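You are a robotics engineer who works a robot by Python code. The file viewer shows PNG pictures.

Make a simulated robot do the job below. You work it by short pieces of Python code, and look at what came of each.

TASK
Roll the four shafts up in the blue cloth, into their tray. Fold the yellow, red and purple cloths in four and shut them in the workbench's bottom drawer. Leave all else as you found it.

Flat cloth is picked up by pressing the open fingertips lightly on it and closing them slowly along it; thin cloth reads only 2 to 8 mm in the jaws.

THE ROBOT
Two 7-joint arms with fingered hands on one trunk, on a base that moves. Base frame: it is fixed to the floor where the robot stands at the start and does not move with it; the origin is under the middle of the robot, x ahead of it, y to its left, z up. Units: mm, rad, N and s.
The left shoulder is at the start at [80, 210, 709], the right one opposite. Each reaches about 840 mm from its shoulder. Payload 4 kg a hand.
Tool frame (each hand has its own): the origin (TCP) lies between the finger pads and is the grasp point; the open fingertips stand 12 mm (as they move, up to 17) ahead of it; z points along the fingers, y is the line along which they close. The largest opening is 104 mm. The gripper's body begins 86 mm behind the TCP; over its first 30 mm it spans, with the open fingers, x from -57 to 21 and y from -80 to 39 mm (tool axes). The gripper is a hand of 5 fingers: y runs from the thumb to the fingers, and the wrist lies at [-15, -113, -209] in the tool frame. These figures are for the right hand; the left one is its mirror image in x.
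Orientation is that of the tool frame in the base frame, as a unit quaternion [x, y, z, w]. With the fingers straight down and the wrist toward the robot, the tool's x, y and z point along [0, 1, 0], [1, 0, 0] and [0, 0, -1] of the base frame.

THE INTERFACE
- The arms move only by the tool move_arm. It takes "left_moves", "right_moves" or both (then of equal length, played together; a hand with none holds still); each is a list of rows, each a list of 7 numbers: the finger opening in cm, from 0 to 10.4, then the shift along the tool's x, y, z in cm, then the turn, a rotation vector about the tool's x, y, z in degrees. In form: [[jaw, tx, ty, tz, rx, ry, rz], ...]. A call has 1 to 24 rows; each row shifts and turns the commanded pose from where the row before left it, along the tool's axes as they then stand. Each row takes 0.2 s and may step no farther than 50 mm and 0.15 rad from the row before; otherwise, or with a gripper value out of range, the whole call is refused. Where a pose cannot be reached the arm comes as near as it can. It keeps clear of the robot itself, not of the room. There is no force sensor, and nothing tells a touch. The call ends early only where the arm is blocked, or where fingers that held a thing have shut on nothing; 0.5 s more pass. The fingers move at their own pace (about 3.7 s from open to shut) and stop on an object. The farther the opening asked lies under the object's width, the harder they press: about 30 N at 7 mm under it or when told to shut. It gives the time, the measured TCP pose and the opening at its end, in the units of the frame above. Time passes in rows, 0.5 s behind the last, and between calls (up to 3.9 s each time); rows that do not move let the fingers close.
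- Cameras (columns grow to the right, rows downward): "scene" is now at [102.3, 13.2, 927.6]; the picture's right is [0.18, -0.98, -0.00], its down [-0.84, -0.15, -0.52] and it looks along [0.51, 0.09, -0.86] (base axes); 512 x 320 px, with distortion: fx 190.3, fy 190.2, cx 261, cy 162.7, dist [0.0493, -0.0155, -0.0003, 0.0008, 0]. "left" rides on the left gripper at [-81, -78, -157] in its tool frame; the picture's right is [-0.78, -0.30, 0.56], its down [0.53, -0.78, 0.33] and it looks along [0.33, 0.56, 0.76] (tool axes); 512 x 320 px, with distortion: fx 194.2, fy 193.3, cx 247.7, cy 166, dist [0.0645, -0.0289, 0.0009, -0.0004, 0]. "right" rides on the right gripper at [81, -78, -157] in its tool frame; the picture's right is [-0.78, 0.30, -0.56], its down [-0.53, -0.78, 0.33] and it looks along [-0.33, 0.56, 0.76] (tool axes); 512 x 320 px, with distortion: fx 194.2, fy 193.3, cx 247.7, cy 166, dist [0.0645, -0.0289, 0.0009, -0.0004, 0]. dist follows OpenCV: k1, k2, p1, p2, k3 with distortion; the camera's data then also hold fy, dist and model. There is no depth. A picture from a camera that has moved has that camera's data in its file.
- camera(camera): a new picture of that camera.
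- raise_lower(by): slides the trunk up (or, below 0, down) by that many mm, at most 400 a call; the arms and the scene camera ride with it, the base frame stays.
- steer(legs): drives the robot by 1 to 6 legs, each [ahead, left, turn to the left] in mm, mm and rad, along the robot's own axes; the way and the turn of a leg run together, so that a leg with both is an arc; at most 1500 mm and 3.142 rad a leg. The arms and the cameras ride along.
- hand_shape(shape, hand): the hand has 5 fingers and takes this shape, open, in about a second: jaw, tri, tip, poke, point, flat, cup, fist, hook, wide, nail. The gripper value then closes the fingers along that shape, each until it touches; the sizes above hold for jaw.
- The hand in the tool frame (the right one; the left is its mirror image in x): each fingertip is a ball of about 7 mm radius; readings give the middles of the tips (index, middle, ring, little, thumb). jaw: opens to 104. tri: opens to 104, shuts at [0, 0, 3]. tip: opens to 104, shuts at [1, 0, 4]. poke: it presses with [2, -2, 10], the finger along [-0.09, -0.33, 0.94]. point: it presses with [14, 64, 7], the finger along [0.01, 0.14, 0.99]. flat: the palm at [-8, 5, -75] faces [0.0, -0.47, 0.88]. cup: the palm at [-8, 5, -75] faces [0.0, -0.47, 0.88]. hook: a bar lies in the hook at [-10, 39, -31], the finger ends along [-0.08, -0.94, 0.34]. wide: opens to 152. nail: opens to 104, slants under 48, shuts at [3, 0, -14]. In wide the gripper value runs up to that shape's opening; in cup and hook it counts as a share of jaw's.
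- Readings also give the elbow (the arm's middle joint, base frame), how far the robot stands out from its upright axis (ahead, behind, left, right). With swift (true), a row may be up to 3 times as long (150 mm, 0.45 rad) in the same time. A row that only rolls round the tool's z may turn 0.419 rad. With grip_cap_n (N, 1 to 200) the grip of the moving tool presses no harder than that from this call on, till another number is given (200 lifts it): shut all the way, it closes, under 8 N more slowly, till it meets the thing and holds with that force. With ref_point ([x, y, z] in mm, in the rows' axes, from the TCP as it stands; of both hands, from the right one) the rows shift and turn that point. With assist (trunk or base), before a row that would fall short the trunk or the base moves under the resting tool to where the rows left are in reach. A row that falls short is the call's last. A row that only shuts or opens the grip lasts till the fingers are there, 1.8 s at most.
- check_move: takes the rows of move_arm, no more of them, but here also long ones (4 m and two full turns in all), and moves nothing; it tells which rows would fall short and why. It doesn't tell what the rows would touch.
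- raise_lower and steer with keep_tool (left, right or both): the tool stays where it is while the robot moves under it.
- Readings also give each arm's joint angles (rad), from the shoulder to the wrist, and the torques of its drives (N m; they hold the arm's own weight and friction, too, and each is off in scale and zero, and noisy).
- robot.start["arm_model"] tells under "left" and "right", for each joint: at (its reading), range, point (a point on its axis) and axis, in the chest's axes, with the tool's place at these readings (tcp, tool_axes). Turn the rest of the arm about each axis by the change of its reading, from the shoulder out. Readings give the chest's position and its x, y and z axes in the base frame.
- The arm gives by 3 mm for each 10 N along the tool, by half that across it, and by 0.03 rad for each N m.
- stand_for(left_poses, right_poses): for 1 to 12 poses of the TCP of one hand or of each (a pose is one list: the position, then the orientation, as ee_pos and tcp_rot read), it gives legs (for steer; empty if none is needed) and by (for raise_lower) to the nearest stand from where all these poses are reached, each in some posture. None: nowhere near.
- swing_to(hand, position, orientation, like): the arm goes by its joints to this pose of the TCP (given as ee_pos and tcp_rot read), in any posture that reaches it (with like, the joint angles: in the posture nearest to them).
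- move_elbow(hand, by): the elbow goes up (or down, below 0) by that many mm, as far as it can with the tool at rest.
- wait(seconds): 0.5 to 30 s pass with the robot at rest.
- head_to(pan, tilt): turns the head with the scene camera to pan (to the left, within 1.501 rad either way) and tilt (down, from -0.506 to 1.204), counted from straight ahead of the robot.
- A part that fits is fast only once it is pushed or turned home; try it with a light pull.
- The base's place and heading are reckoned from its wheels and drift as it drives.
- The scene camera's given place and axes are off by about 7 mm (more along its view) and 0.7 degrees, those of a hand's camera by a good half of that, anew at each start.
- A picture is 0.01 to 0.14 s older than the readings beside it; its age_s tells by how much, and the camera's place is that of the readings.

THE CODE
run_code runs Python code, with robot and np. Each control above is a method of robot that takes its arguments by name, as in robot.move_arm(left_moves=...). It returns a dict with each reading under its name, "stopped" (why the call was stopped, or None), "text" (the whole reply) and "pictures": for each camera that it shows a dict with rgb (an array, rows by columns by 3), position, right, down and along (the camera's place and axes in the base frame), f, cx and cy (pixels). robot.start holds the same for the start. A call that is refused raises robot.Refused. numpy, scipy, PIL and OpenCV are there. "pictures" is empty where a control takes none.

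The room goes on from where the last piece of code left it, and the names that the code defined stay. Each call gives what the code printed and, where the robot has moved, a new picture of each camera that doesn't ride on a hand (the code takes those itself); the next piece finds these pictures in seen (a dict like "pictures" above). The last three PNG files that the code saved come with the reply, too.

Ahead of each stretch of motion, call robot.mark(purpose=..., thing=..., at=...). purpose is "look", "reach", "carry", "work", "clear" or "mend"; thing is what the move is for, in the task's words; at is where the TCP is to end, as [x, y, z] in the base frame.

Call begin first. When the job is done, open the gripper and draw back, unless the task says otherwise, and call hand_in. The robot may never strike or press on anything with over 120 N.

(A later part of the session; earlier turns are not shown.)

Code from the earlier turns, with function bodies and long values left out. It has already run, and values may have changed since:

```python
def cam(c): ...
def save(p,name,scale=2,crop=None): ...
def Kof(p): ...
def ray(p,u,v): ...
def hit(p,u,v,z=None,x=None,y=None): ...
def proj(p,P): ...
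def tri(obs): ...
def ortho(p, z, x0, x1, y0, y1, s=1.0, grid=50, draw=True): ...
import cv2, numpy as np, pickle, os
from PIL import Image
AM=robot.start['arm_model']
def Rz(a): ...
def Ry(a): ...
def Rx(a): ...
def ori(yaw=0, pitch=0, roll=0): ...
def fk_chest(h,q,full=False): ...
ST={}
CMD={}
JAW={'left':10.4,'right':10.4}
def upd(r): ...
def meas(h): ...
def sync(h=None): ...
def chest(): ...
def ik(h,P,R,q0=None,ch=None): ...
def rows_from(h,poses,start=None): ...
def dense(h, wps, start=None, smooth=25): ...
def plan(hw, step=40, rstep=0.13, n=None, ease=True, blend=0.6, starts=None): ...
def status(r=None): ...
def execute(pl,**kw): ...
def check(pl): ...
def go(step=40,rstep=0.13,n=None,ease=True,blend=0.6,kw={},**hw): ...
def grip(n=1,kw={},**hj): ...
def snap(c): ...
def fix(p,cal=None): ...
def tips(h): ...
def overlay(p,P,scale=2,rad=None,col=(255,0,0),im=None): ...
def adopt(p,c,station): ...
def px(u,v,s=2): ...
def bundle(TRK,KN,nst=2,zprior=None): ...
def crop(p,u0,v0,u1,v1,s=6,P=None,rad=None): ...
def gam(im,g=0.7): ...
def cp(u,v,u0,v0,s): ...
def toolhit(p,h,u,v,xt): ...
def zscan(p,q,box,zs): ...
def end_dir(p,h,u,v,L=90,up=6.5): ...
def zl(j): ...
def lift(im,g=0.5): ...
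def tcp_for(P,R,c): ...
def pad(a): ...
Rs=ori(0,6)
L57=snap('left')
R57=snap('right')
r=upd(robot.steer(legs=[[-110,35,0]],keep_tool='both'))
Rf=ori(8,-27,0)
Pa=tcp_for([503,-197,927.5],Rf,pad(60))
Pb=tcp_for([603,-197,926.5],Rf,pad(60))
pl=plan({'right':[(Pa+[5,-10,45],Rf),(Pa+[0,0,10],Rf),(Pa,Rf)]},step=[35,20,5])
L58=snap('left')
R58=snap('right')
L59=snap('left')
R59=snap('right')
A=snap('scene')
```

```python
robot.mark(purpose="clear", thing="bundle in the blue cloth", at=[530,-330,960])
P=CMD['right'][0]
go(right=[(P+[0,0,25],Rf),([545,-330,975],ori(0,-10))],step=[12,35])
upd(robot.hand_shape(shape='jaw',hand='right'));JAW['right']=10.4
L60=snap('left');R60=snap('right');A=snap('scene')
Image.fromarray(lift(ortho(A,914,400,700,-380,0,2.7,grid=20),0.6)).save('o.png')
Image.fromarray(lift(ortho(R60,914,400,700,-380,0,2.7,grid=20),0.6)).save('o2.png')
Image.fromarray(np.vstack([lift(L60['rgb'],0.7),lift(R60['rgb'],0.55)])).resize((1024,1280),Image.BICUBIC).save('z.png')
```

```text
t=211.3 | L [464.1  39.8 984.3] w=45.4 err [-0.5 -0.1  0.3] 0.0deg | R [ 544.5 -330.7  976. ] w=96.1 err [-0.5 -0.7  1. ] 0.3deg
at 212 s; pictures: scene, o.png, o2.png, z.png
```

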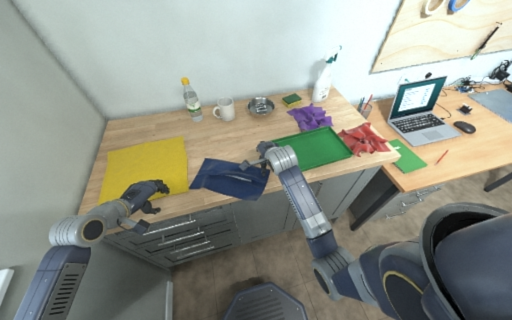

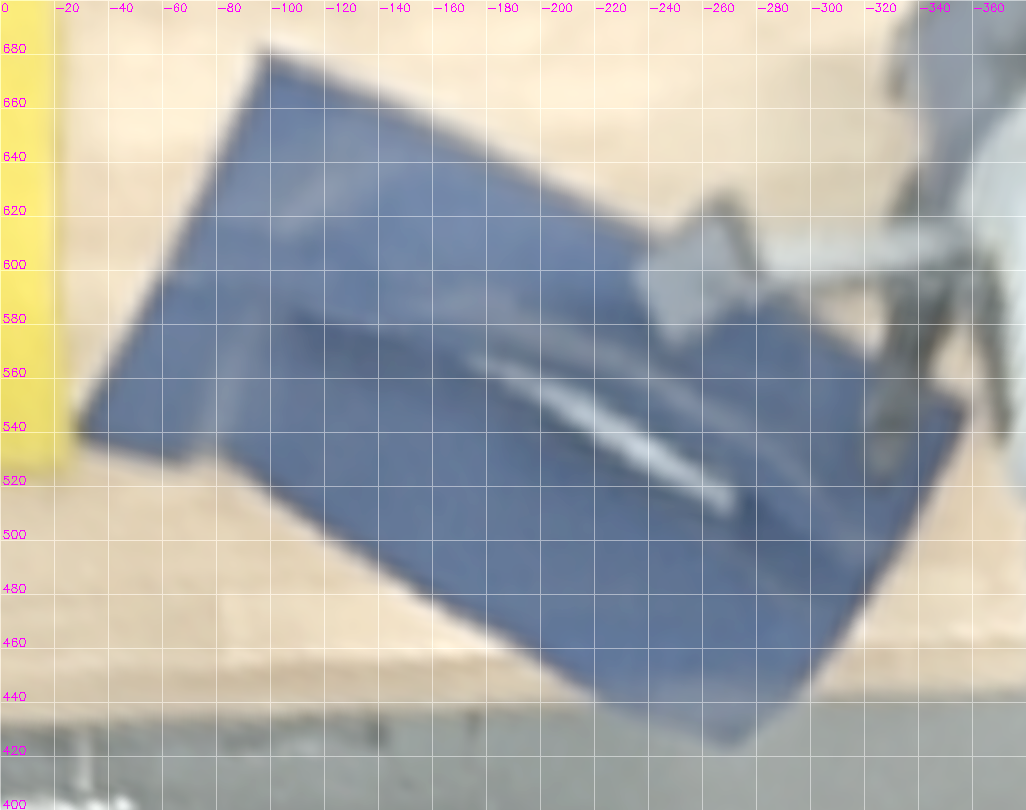

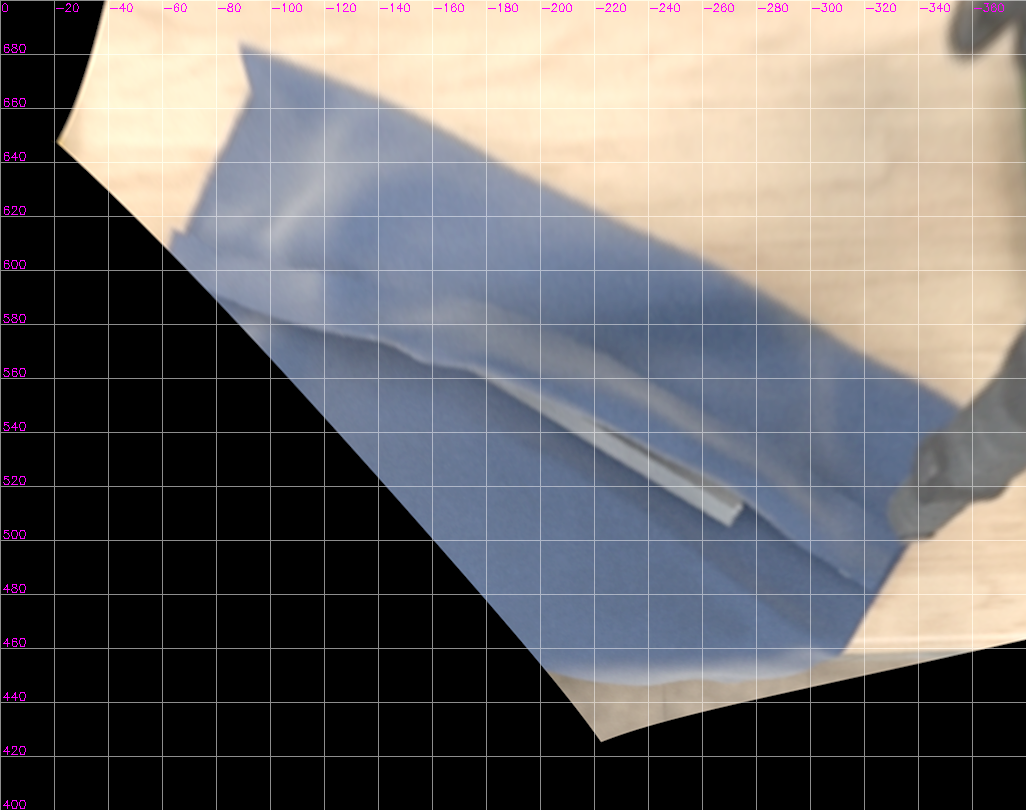

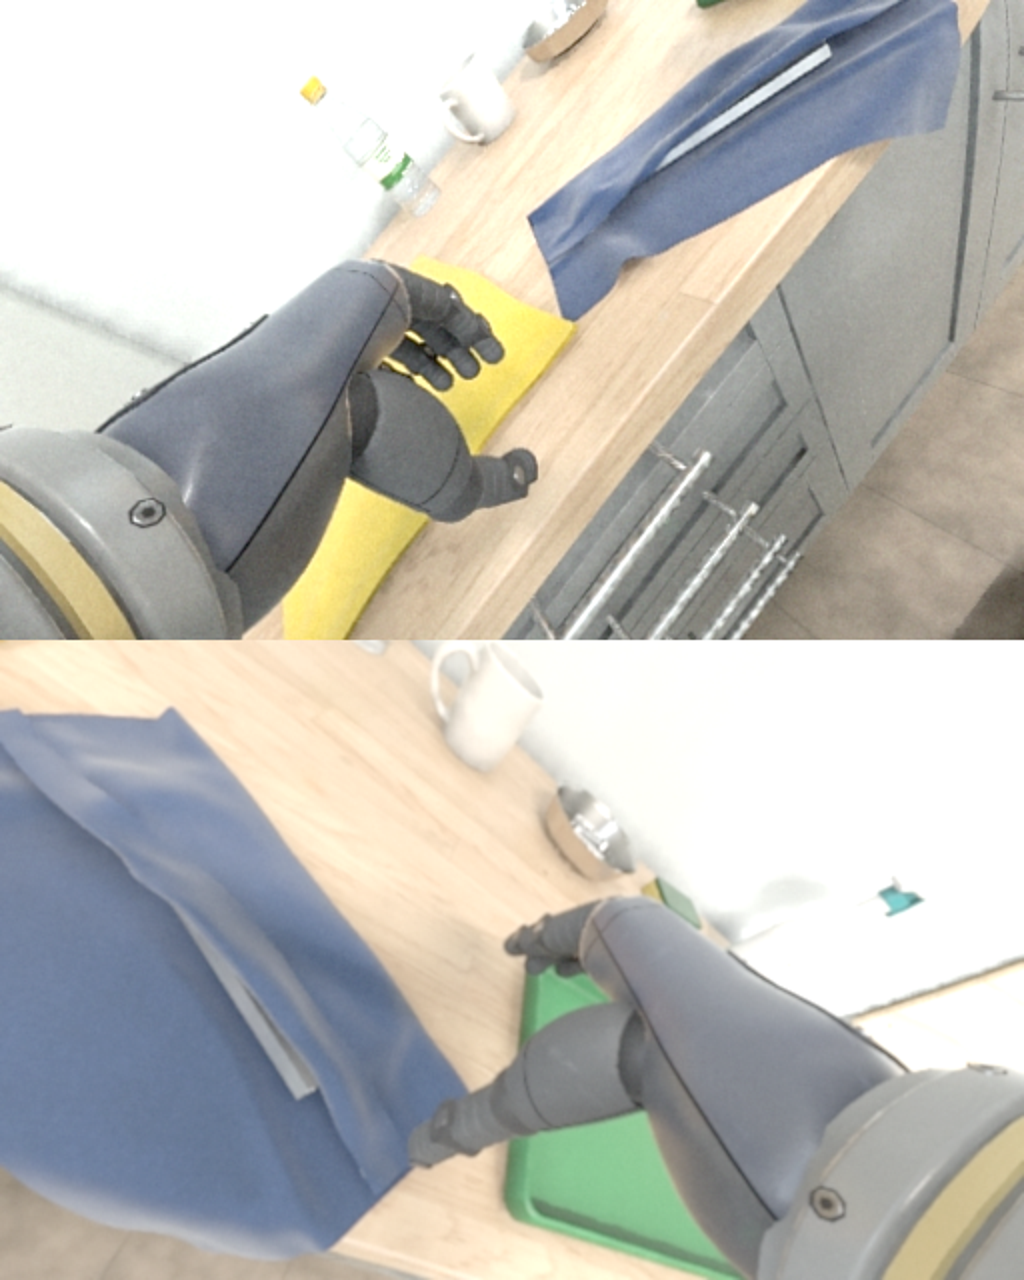

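```python
robot.mark(purpose="mend", thing="skewed bundle in the blue cloth", at=[462,-66,926])
Ra_=ori(-22,6);Rb_=ori(0,6)
def tcp_f(F,R,j): return np.array(F,float)-R@np.array([2.5 ,j*5+7,4.0])
Fa=np.array([574,-72,916.5]);Fb=np.array([486,-66,916.5])
go(left=[(tcp_f([560,-50,965],ori(-23,-2),5),ori(-23,-2),5),(tcp_f(Fa+[0,0,14],Ra_,5),Ra_,5),(tcp_f(Fa,Ra_,5),Ra_,5)],step=[35,20,5])
print(tips('left')[:2],ST['left_joint torques'])
L61=snap('left')
Image.fromarray(lift(ortho(L61,914,420,700,-300,0,3,grid=20),0.7)).save('o2.png')
Fm=np.array([532,-62,916.5]);Rm_=ori(-12,6)
go(left=[(tcp_f(Fm,Rm_,5),Rm_,5),(tcp_f(Fb,Rb_,5),Rb_,5)],step=8)
print(tips('left')[:2],ST['left_joint torques'])
L62=snap('left');R62=snap('right');A=snap('scene')
Image.fromarray(lift(ortho(A,914,400,700,-380,0,2.7,grid=20),0.6)).save('o.png')
Image.fromarray(np.vstack([lift(L62['rgb'],0.7),lift(R62['rgb'],0.55)])).resize((1024,1280),Image.BICUBIC).save('z.png')
```

```text
t=213.2 | L [492.9   4.4 977.8] w=46.8 err [-51.  67.  54.] 15.4deg | R [ 543.8 -330.2  976.2] w=97.9 err [-1.2 -0.2  1.2] 0.1deg 
[[518.34  -13.555 978.301]
 [526.251   1.865 978.81 ]] [-0.4, -7.92, 4.31, 6.51, 0.01, 0.79, 0.04]
t=216.8 | L [406.6   0.2 956.3] w=49.3 err [-48.   68.7  32.5] 15.2deg | R [ 544.7 -330.6  975.5] w=97.9 err [-0.3 -0.6  0.5] 0.1deg 
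[[439.214  -7.762 956.944]
 [439.297  10.083 956.368]] [-0.78, -2.91, 2.86, 8.31, -0.26, 0.63, 0.06]
at 217 s; pictures: scene, o2.png, o.png, z.png
```

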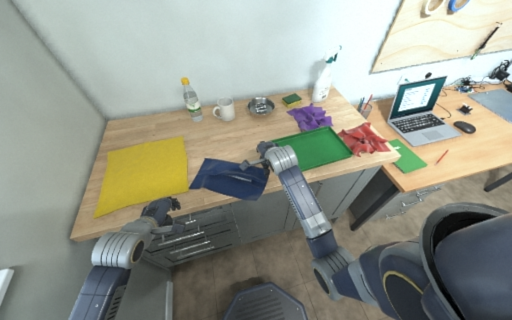

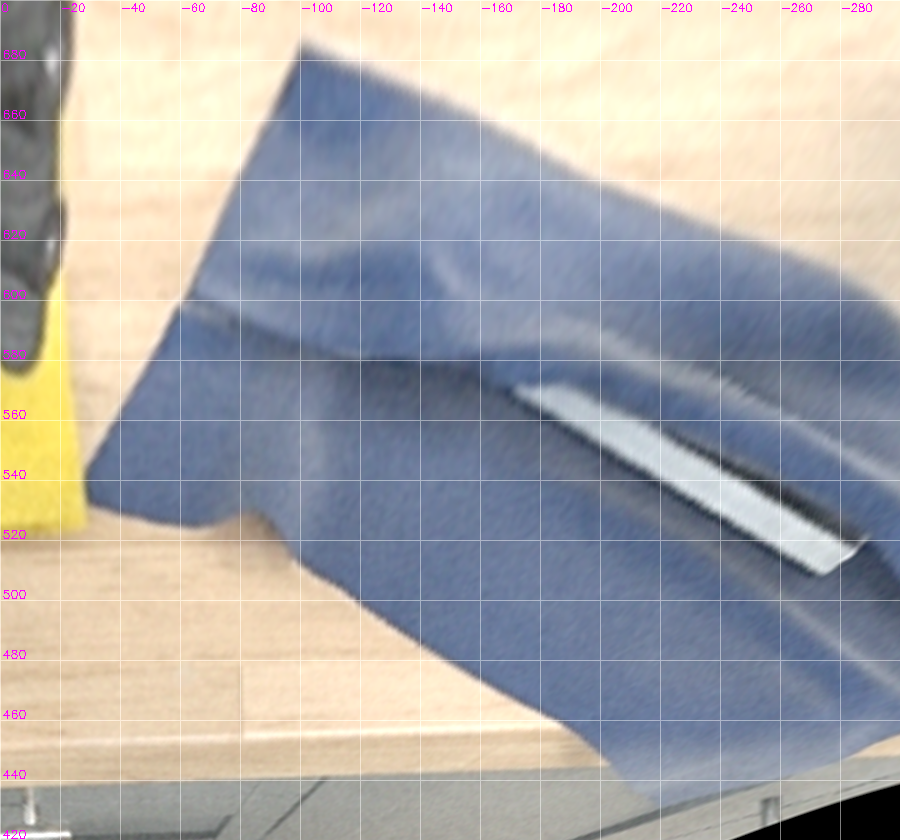

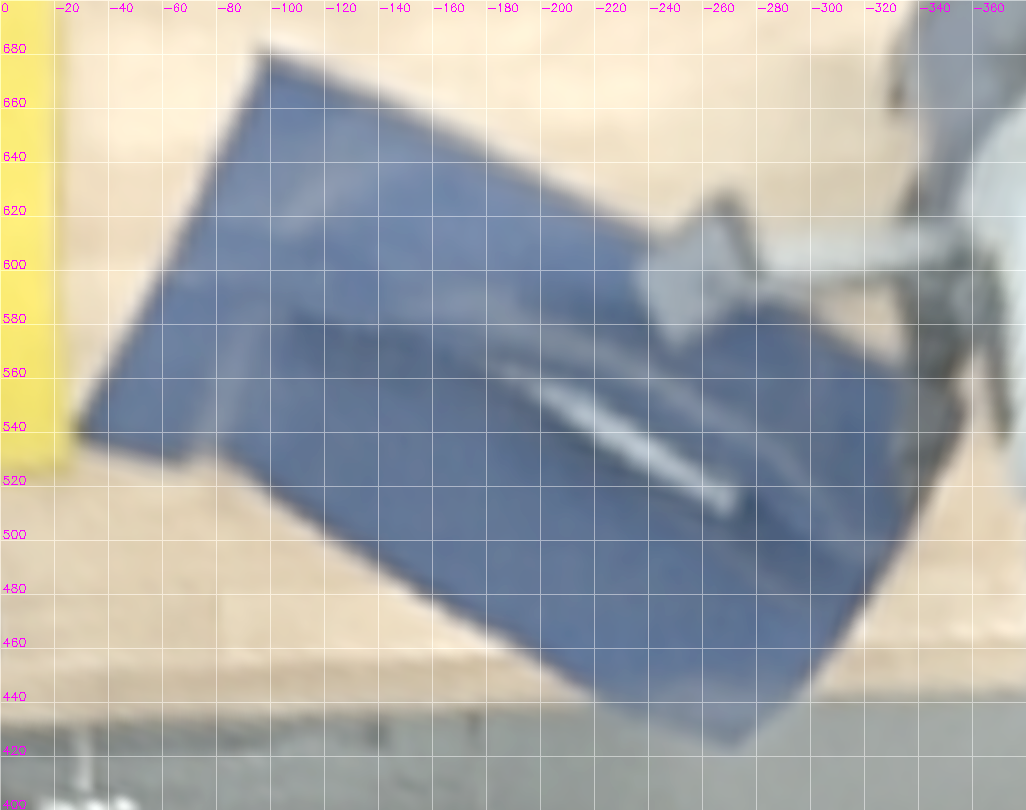

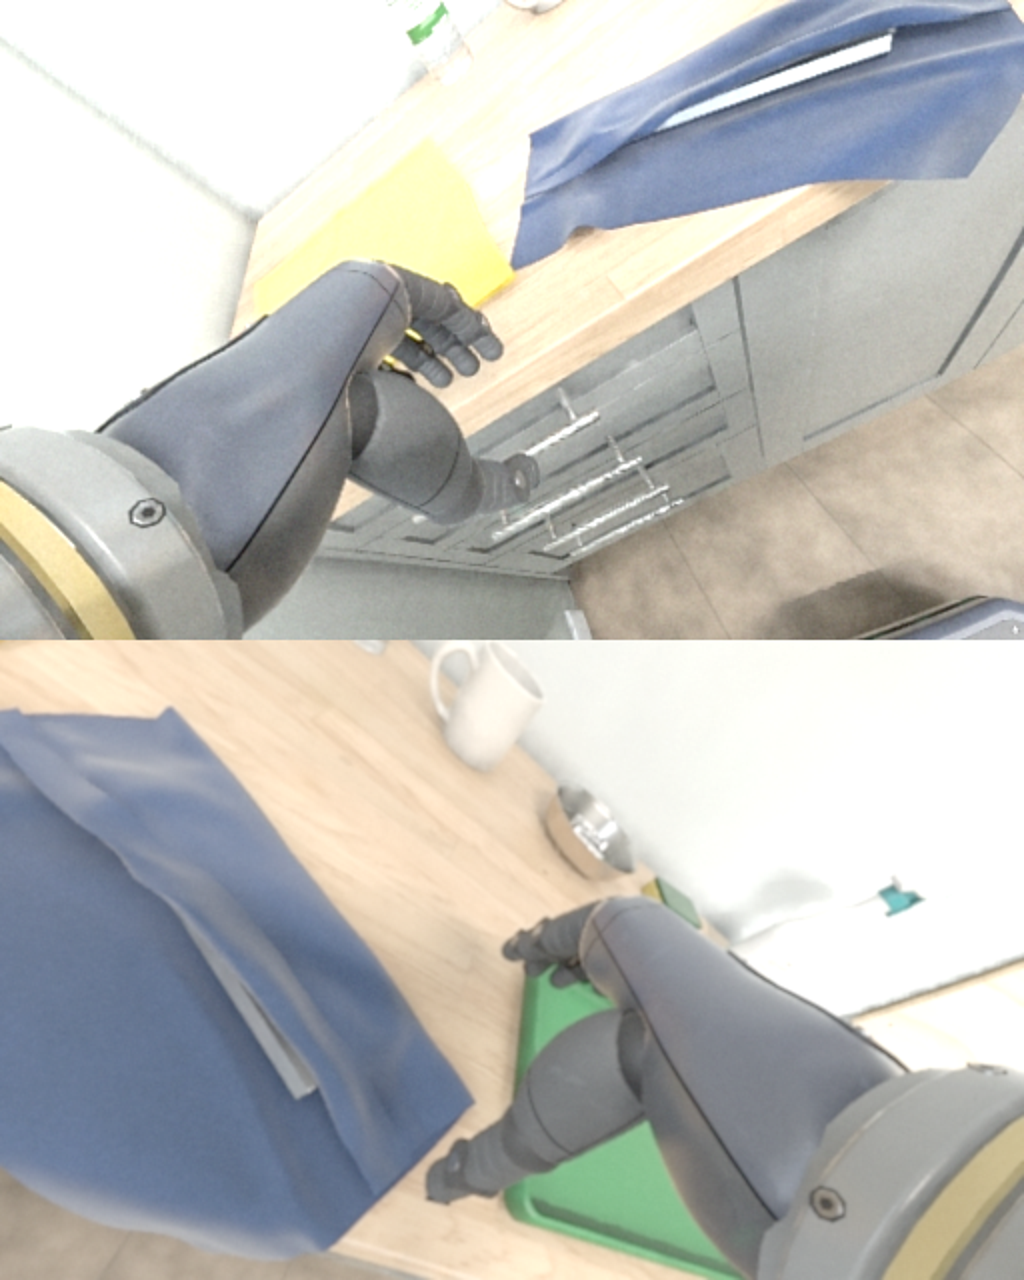

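```python
print({k:(np.round(v,2).tolist() if isinstance(v,(list,np.ndarray)) else v) for k,v in ST.items()})
print(np.round(np.array(AM['left']['range']),2))
print(np.round(np.array(AM['right']['range']),2))
ps=snap('scene');pl_=snap('left');pr_=snap('right')
save(ps,'s.png');save(pl_,'l.png');save(pr_,'r.png')
```

```text
{'stopped': None, 't': 216.8, 'left_ee_pos': [406.6, 0.2, 956.3], 'left_tcp_rot': [0.72, 0.69, 0.01, 0.08], 'left_gripper_width': 49.3, 'left_shape': 'jaw', 'left_fingertips': [[-6.6, 32.6, 4.6], [11.2, 32.1, 3.3], [28.6, 33.2, 0.2], [43.7, 34.7, -12.0], [0.3, -33.7, 3.6]], 'left_joint angles': [-1.18, -0.49, 0.99, 2.07, 0.25, -0.99, 0.37], 'left_joint torques': [-0.78, -2.91, 2.86, 8.31, -0.26, 0.63, 0.06], 'left_elbow': [-7.0, 143.0, 1069.0], 'right_ee_pos': [544.7, -330.6, 975.5], 'right_tcp_rot': [0.7, 0.7, 0.06, 0.06], 'right_gripper_width': 97.9, 'right_shape': 'jaw', 'right_fingertips': [[5.7, 57.6, 2.7], [-10.9, 59.0, 4.5], [-28.8, 59.7, 0.2], [-42.8, 57.0, -19.7], [0.1, -60.4, 0.7]], 'right_joint angles': [-0.07, 0.28, -0.14, 1.67, -0.14, -1.14, 0.23], 'right_joint torques': [-0.33, 8.28, -0.01, 5.91, -0.18, 1.0, -0.02], 'right_elbow': [130.0, -408.0, 1034.0], 'trunk travel left (down, up)': [-703.0, 137.0], 'robot x, y, heading': [-12.8, -198.7, -0.0], 'stands out': [630.0, 270.0, 410.0, 280.0], 'chest position': [-11.1, -199.8, 1328.0], 'chest axes': [[1.0, 0.0, -0.0], [-0.0, 1.0, -0.0], [0.0, 0.0, 1.0]], 'head pan, tilt': [-0.25, 0.9], "right joints allow a turn about the tool's z of": [2.97, -3.49], 'stopped in row 6 (right hand)': 'the held thing left the tool; the commanded pose is now the measured one', "left joints allow a turn about the tool's z of": [1.4, -4.01], 'stopped in row 9 (left hand)': 'the held thing left the tool; the commanded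 pose is now the measured one', 'left hand out of reach, approached as far as the arm can': 'row 2 (row 2: joint 1 at its end (1 is at the shoulder); short by 4.0 mm and 0.017 rad)'}
[[-1.87  1.87]
 [-1.15  2.16]
 [-2.57  2.57]
 [ 0.03  2.57]
 [-2.86  2.86]
 [-2.01  2.01]
 [-3.    3.  ]]
[[-1.87  1.87]
 [-1.15  2.16]
 [-2.57  2.57]
 [ 0.03  2.57]
 [-2.86  2.86]
 [-2.01  2.01]
 [-3.    3.  ]]
at 217 s; pictures: s.png, l.png, r.png
```

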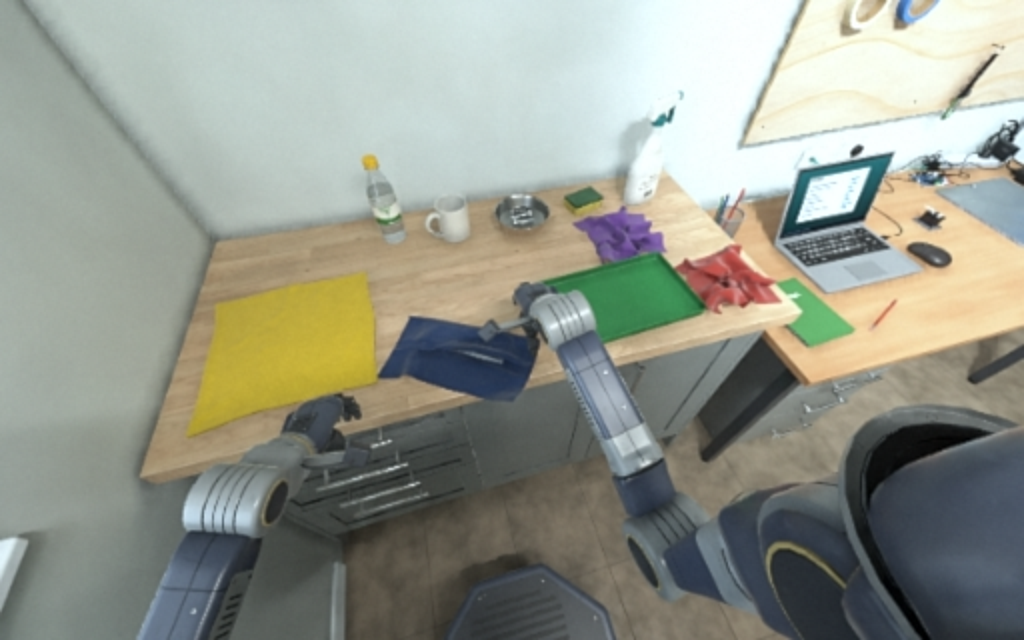

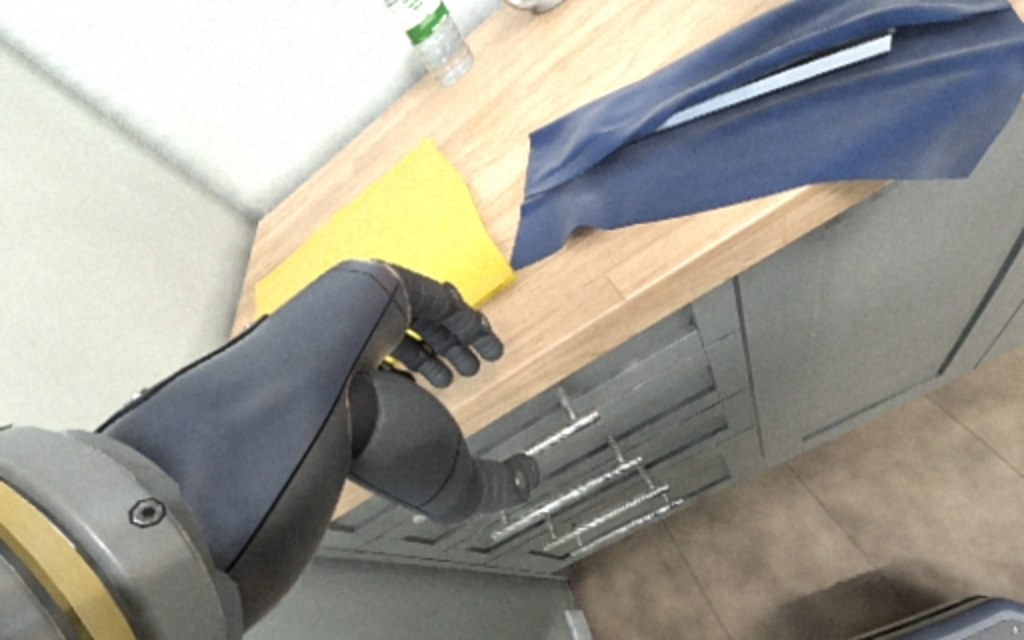

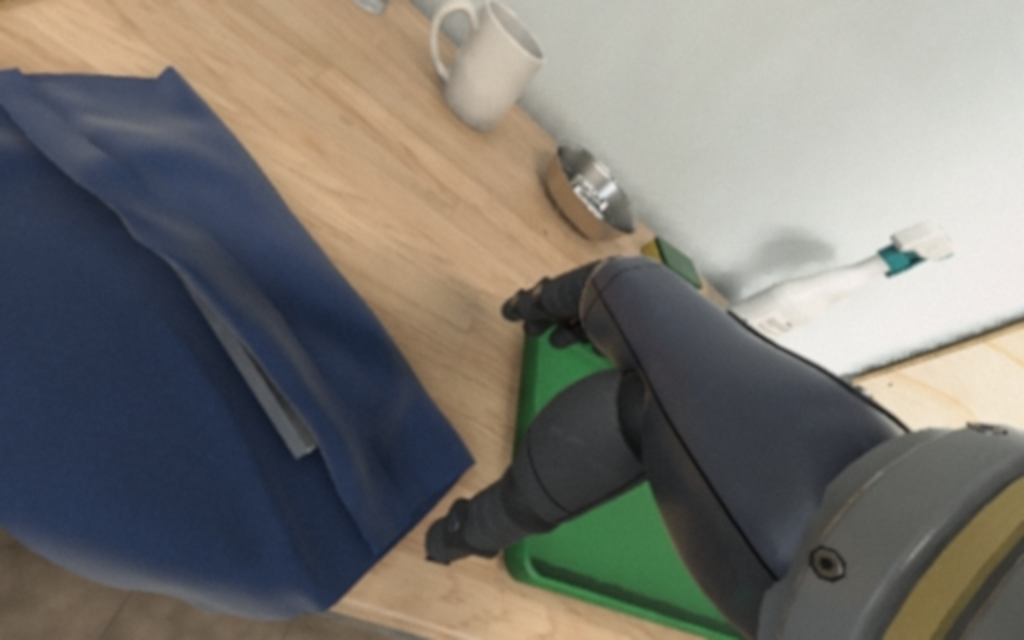

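```python
def execute(pl,tol=15,**kw):
    N=len(next(iter(pl.values())));k=int(np.ceil(N/24));sz=int(np.ceil(N/k))
    for i in range(0,N,sz):
        a={h+'_moves':rows_from(h,o[i:i+sz]) for h,o in pl.items()}
        for kk in [kk for kk in ST if kk.startswith('stopped in') or 'out of reach' in kk]: del ST[kk]
        r=upd(robot.move_arm(**a,**kw))
        for h,o in pl.items():
            last=o[i:i+sz][-1];CMD[h]=(np.array(last[0],float),last[1]);JAW[h]=last[2]
        status(r)
        odd={kk:v for kk,v in r.items() if kk.startswith('stopped in') or 'out of reach' in kk or 'short' in kk}
        if r['stopped'] or odd:
            print('ODD',odd,r['text'][:700]);
            for h in pl: sync(h)
            raise RuntimeError('stopped')
    return r
sync()
save(lift(ortho(ps,911,400,800,-420,120,1.8)),'s.png',1)
save(lift(ortho(pl_,911,400,800,-420,120,1.8)),'l.png',1)
save(lift(ortho(pr_,911,400,800,-420,120,1.8)),'r.png',1)
print(robot.check_move(left_moves=[[4.9,0,0,0,0,0,0]])['text'][:900])
```

```text
every row is in reach
left fingertips at the last pose, as now bent (base frame): [[439.0, -7.0, 957.0], [439.0, 10.0, 956.0], [441.0, 27.0, 958.0], [441.0, 43.0, 969.0], [374.0, 1.0, 949.0]]
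at 217 s; pictures: scene, s.png, l.png, r.png
```

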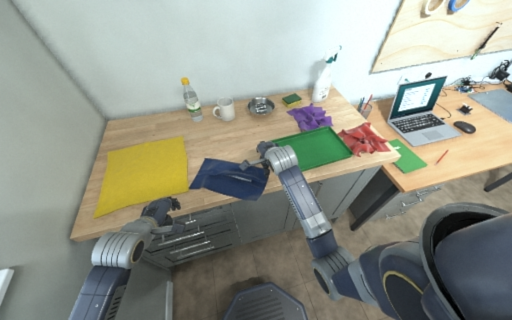

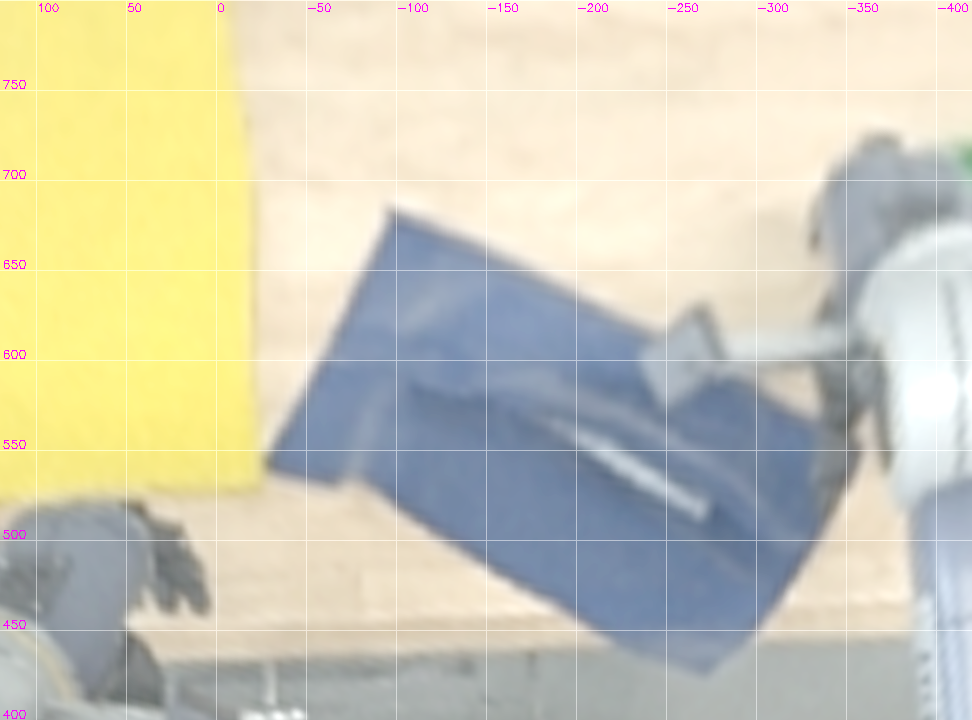

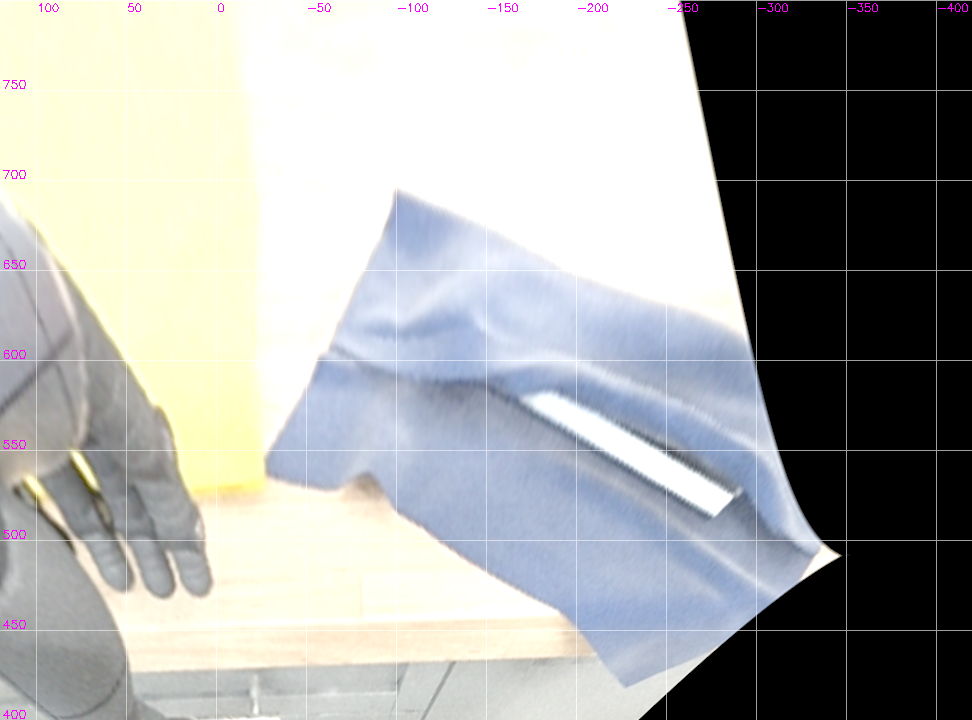

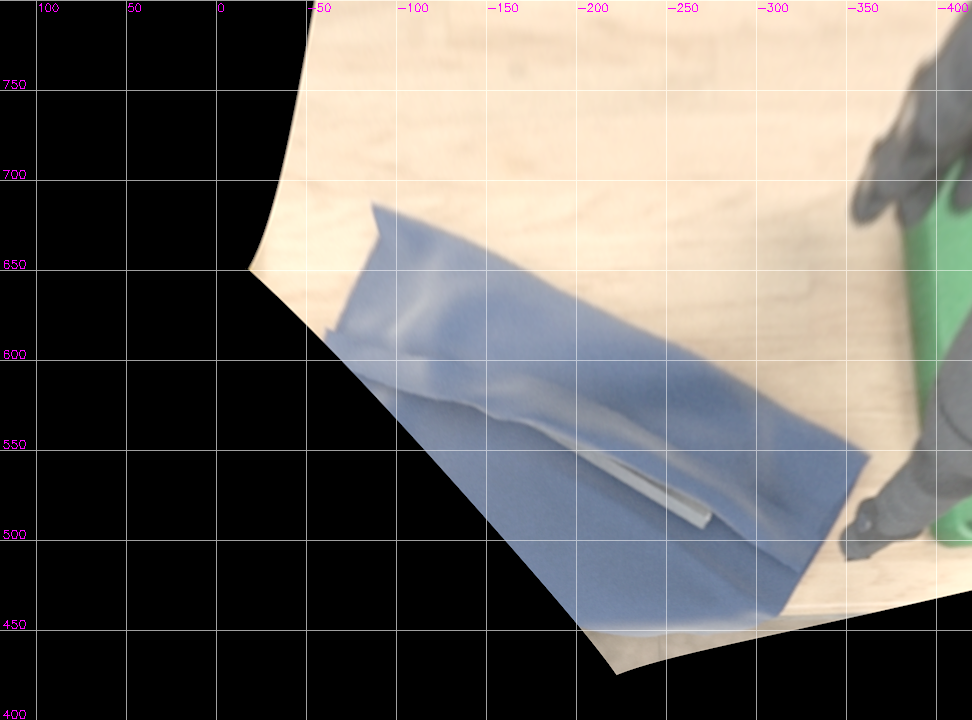

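```python
save(lift(crop(pl_,240,0,512,150,4),0.8),'l.png',1)
save(lift(crop(pr_,0,20,260,320,3.5),0.6),'r.png',1)
save(lift(crop(ps,180,140,290,210,9),0.6),'s.png',1)
```

```text
at 217 s; pictures: l.png, r.png, s.png
```

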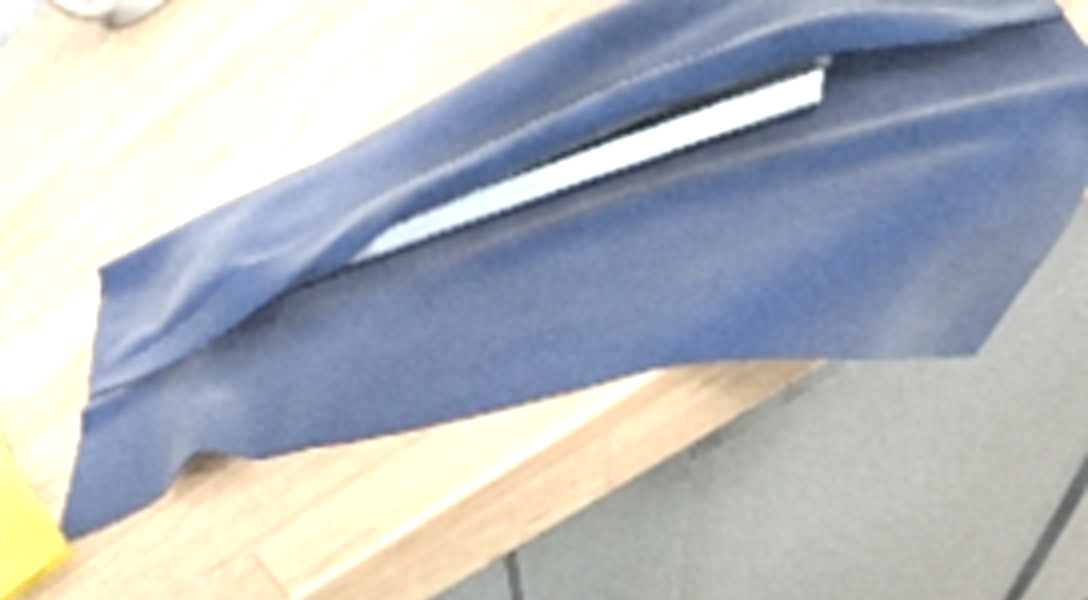

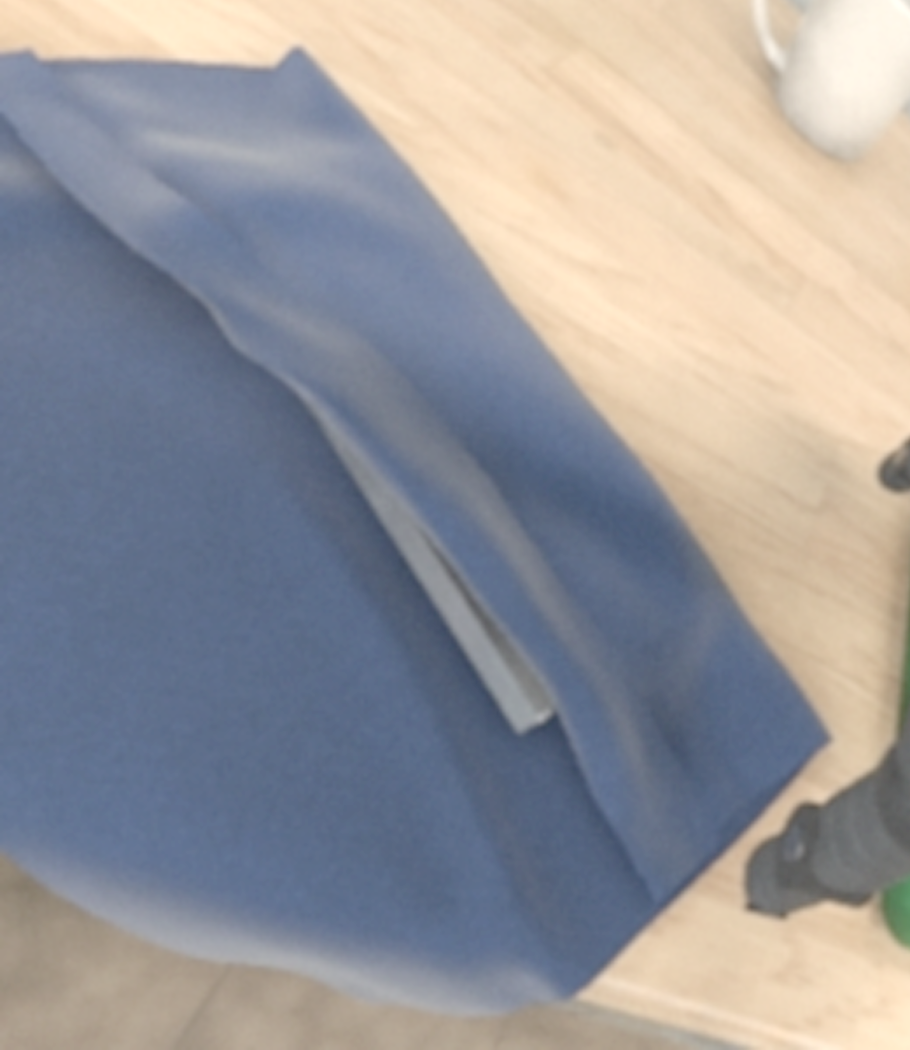

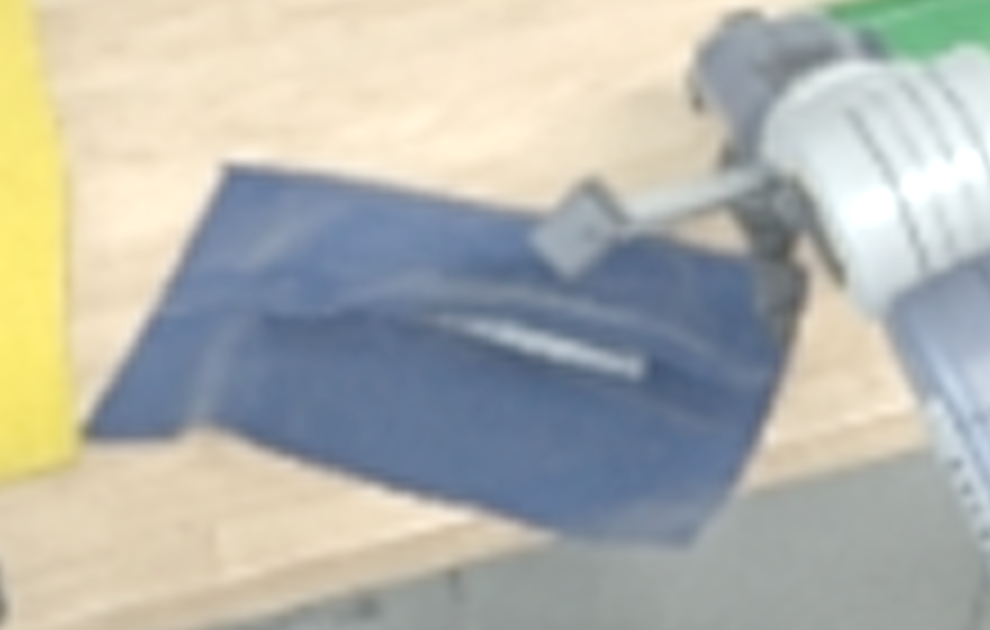

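```python
L=lambda u,v:(pl_,*cp(u,v,240,0,4));R_=lambda u,v:(pr_,*cp(u,v,0,20,3.5));S=lambda u,v:(ps,*cp(u,v,180,140,9))
for nm,o in {'shaft end':[L(822,98),R_(522,735)],'shaft top':[L(830,58),R_(553,712)],'fold L':[L(101,269),R_(299,47),S(228,166)],'flap R':[L(1058,17),R_(657,903)],'tailR':[L(977,353),S(692,545)],'tailL':[L(64,536),S(84,437)],'shaft vis':[L(355,262),R_(310,405)]}.items():
    X,res=tri(o);print(nm,np.round(X,1),res)
for uv in [(829,740),(740,612),(670,500),(590,400),(510,300),(420,190),(299,47)]:
    print('far outline',np.round(hit(*R_(*uv),z=922),0),np.round(hit(*R_(*uv),z=914),0))
for uv in [(822,100),(600,182),(400,250)]:
    print('shaft lower',np.round(hit(*L(*uv),z=917.5),0))
for uv in [(522,735),(420,575),(340,455)]:
    print('shaft lower R',np.round(hit(*R_(*uv),z=917.5),0))
for uv in [(64,536),(165,495),(255,460),(450,415),(655,370)]:
    print('tail edge',np.round(hit(*L(*uv),z=911),0))
```

```text
shaft end [ 504.7 -269.8  918.8] [1. 1.]
shaft top [ 509.2 -273.3  926.5] [0.2 0.2]
fold L [670.2 -98.6 923.7] [1.1 1.3 1.5]
flap R [ 481.6 -319.5  920.1] [1.9 1.9]
tailR [ 454.7 -279.9  849.5] [1.2 1.2]
tailL [541.6 -27.  909.4] [0.4 0.4]
shaft vis [ 570.2 -172.   909.5] [6.4 6.4]
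far outline [ 540. -357.  922.] [ 544. -361.  914.]
far outline [ 566. -311.  922.] [ 571. -313.  914.]
far outline [ 591. -272.  922.] [ 598. -273.  914.]
far outline [ 610. -232.  922.] [ 617. -232.  914.]
far outline [ 629. -193.  922.] [ 637. -191.  914.]
far outline [ 649. -151.  922.] [ 658. -147.  914.]
far outline [673. -96. 922.] [683. -89. 914.]
shaft lower [ 506. -270.  918.]
shaft lower [ 529. -225.  918.]
shaft lower [ 559. -178.  918.]
shaft lower R [ 504. -270.  918.]
shaft lower R [ 530. -227.  918.]
shaft lower R [ 550. -193.  918.]
tail edge [540. -27. 911.]
tail edge [527. -67. 911.]
tail edge [517. -99. 911.]
tail edge [ 486. -149.  911.]
tail edge [ 460. -189.  911.]
at 217 s; pictures: none, as the robot has not moved
```

```python
C0=np.array([581.6,-209.5,0])-5*np.array([0.485,0.875,0])
Rg=ori(-29,0,-3)
plA=plan({'left':[([490,-90,985],ori(-15,-4,0),8.0),(C0+[-8,5,965],Rg,9.6),(C0+[0,0,945],Rg,9.6)],
          'right':[([510,-400,995],ori(30,-10),9.0),([485,-425,990],ori(48,-15),8.0),([485,-425,990],ori(50,-15),8.0)]},step=[35,30,14])
r=check(plA)
print(r['text'])
q=None
for P,Rm,j in plA['left'][::2]:
    q,e1,e2,pts=ik('left',P,Rm,q);print(np.round(q,2),round(e1,1),np.round(pts[3]))
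```

```text
12 rows; every row is in reach
left fingertips at the last pose, as now bent (base frame): [[604.0, -235.0, 941.0], [612.0, -220.0, 940.0], [621.0, -206.0, 943.0], [630.0, -193.0, 955.0], [550.0, -198.0, 942.0]]
right fingertips at the last pose, as now bent (base frame): [[517.0, -377.0, 1003.0], [530.0, -387.0, 1002.0], [543.0, -398.0, 1006.0], [550.0, -414.0, 1024.0], [447.0, -469.0, 974.0]]
every row is in reach
left fingertips at the last pose, as now bent (base frame): [[604.0, -235.0, 941.0], [612.0, -220.0, 940.0], [621.0, -206.0, 943.0], [630.0, -193.0, 955.0], [550.0, -198.0, 942.0]]
right fingertips at the last pose, as now bent (base frame): [[517.0, -377.0, 1003.0], [530.0, -387.0, 1002.0], [543.0, -398.0, 1006.0], [550.0, -414.0, 1024.0], [447.0, -469.0, 974.0]]
[-1.27 -0.42  1.07  2.05  0.24 -1.05  0.32] 0.0 [  10.  131. 1058.]
[-1.84 -0.39  1.51  1.95  0.23 -1.18  0.32] 8.6 [  65.   79. 1035.]
[-1.84 -0.41  1.42  1.89  0.32 -1.36  0.33] 127.1 [  56.   45. 1030.]
[-1.02  0.65  1.12  1.58 -0.22 -1.27 -0.57] 0.0 [ 143. -148. 1084.]
[-0.92  0.77  1.05  1.34 -0.27 -1.22 -0.6 ] 0.0 [ 176. -161. 1106.]
[-0.86  0.83  1.02  1.17 -0.28 -1.14 -0.61] 0.0 [ 194. -162. 1117.]
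at 217 s; pictures: scene
```

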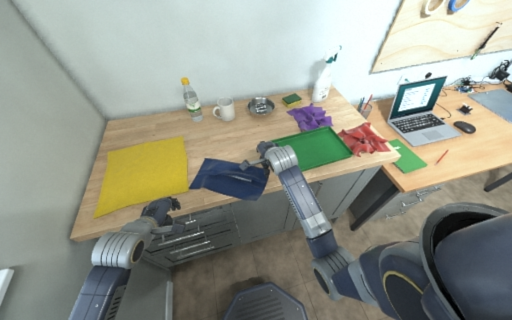

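```python
robot.mark(purpose='reach',thing='shafts in the blue cloth',at=[579,-214,925])
execute(plA)
print(ST['left_joint angles'],ST['left_elbow'])
ps=snap('scene');pl_=snap('left');pr_=snap('right')
save(ps,'s.png');save(lift(pl_['rgb'],0.7),'l.png');save(lift(pr_['rgb'],0.7),'r.png')
print(np.round(tips('left')))
```

```text
t=220.9 | L [ 578.6 -214.7  945.2] w=96.5 err [-0.6 -0.8  0.2] 0.1deg | R [ 484.4 -424.2  990.1] w=80.3 err [-0.6  0.8  0.1] 0.3deg 
[-0.82, 0.78, 0.918, 1.159, -0.225, -1.14, -0.555] [193.0, -149.0, 1106.0]
[[ 624. -246.  942.]
 [ 632. -232.  940.]
 [ 641. -217.  943.]
 [ 644. -201.  959.]
 [ 531. -188.  943.]]
at 221 s; pictures: scene, s.png, l.png, r.png
```

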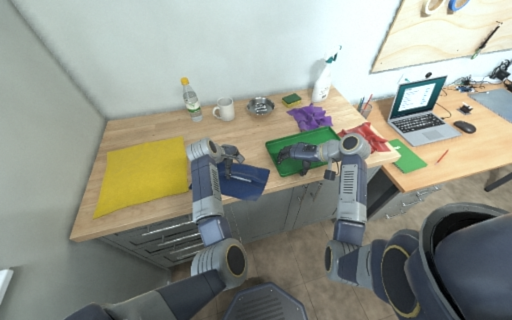

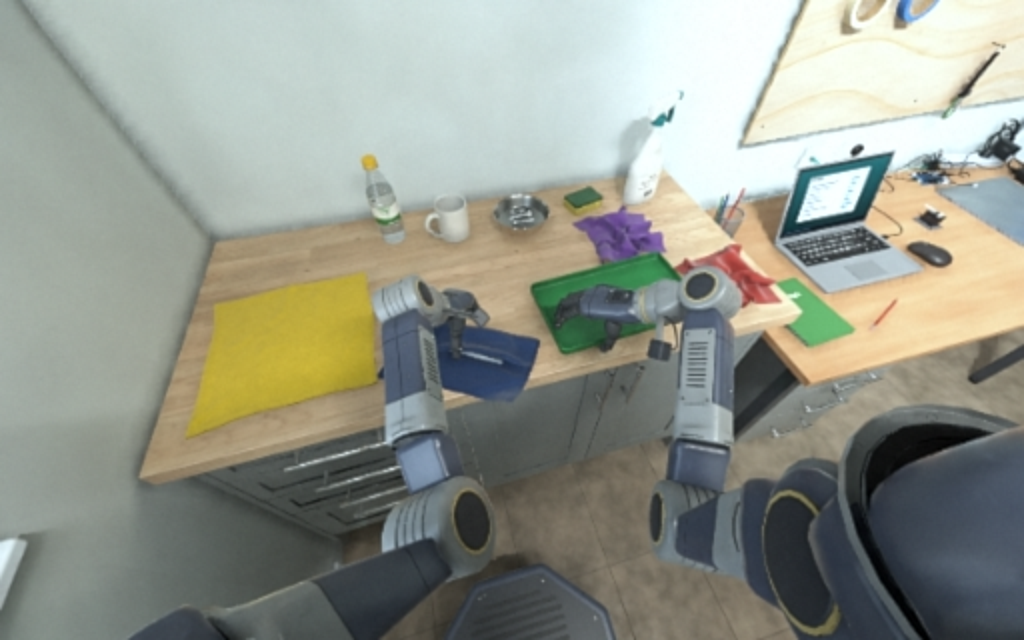

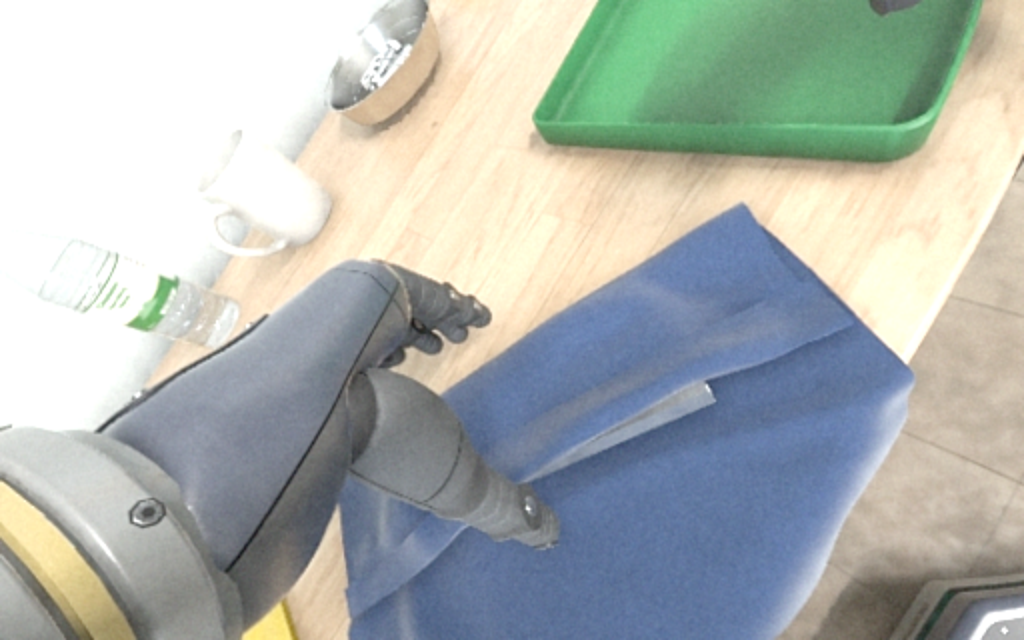

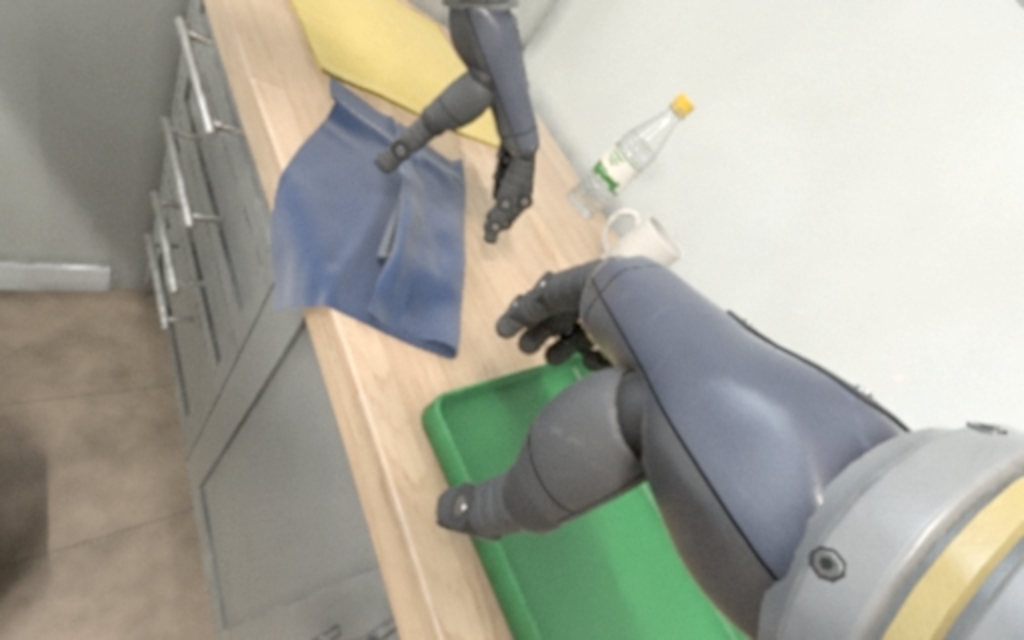

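```python
Pg=C0+[0,0,924.8]
pl=plan({'left':[(Pg,Rg,9.0)]},step=10,ease=False)
pl['left']+=[(Pg,Rg,j) for j in (8.5,8.0,7.5,7.0,6.5,6.0,5.5,5.0,4.5,4.5)]
execute(pl,grip_cap_n=15)
ps=snap('scene');pl_=snap('left');pr_=snap('right')
save(lift(pl_['rgb'],0.7),'l.png');save(lift(crop(pr_,110,20,290,200,5),0.7),'r.png',1)
print(np.round(tips('left'),1))
```

```text
t=225.4 | L [ 579.  -213.7  925.4] w=50.4 err [-0.2  0.2  0.6] 0.1deg | R [ 484.3 -424.3  990.2] w=80.3 err [-0.7  0.7  0.2] 0.2deg 
[[ 604.1 -235.1  922.2]
 [ 612.8 -220.4  920.7]
 [ 620.3 -204.2  922.3]
 [ 627.3 -190.2  935. ]
 [ 549.9 -199.6  921.8]]
at 226 s; pictures: scene, l.png, r.png
```

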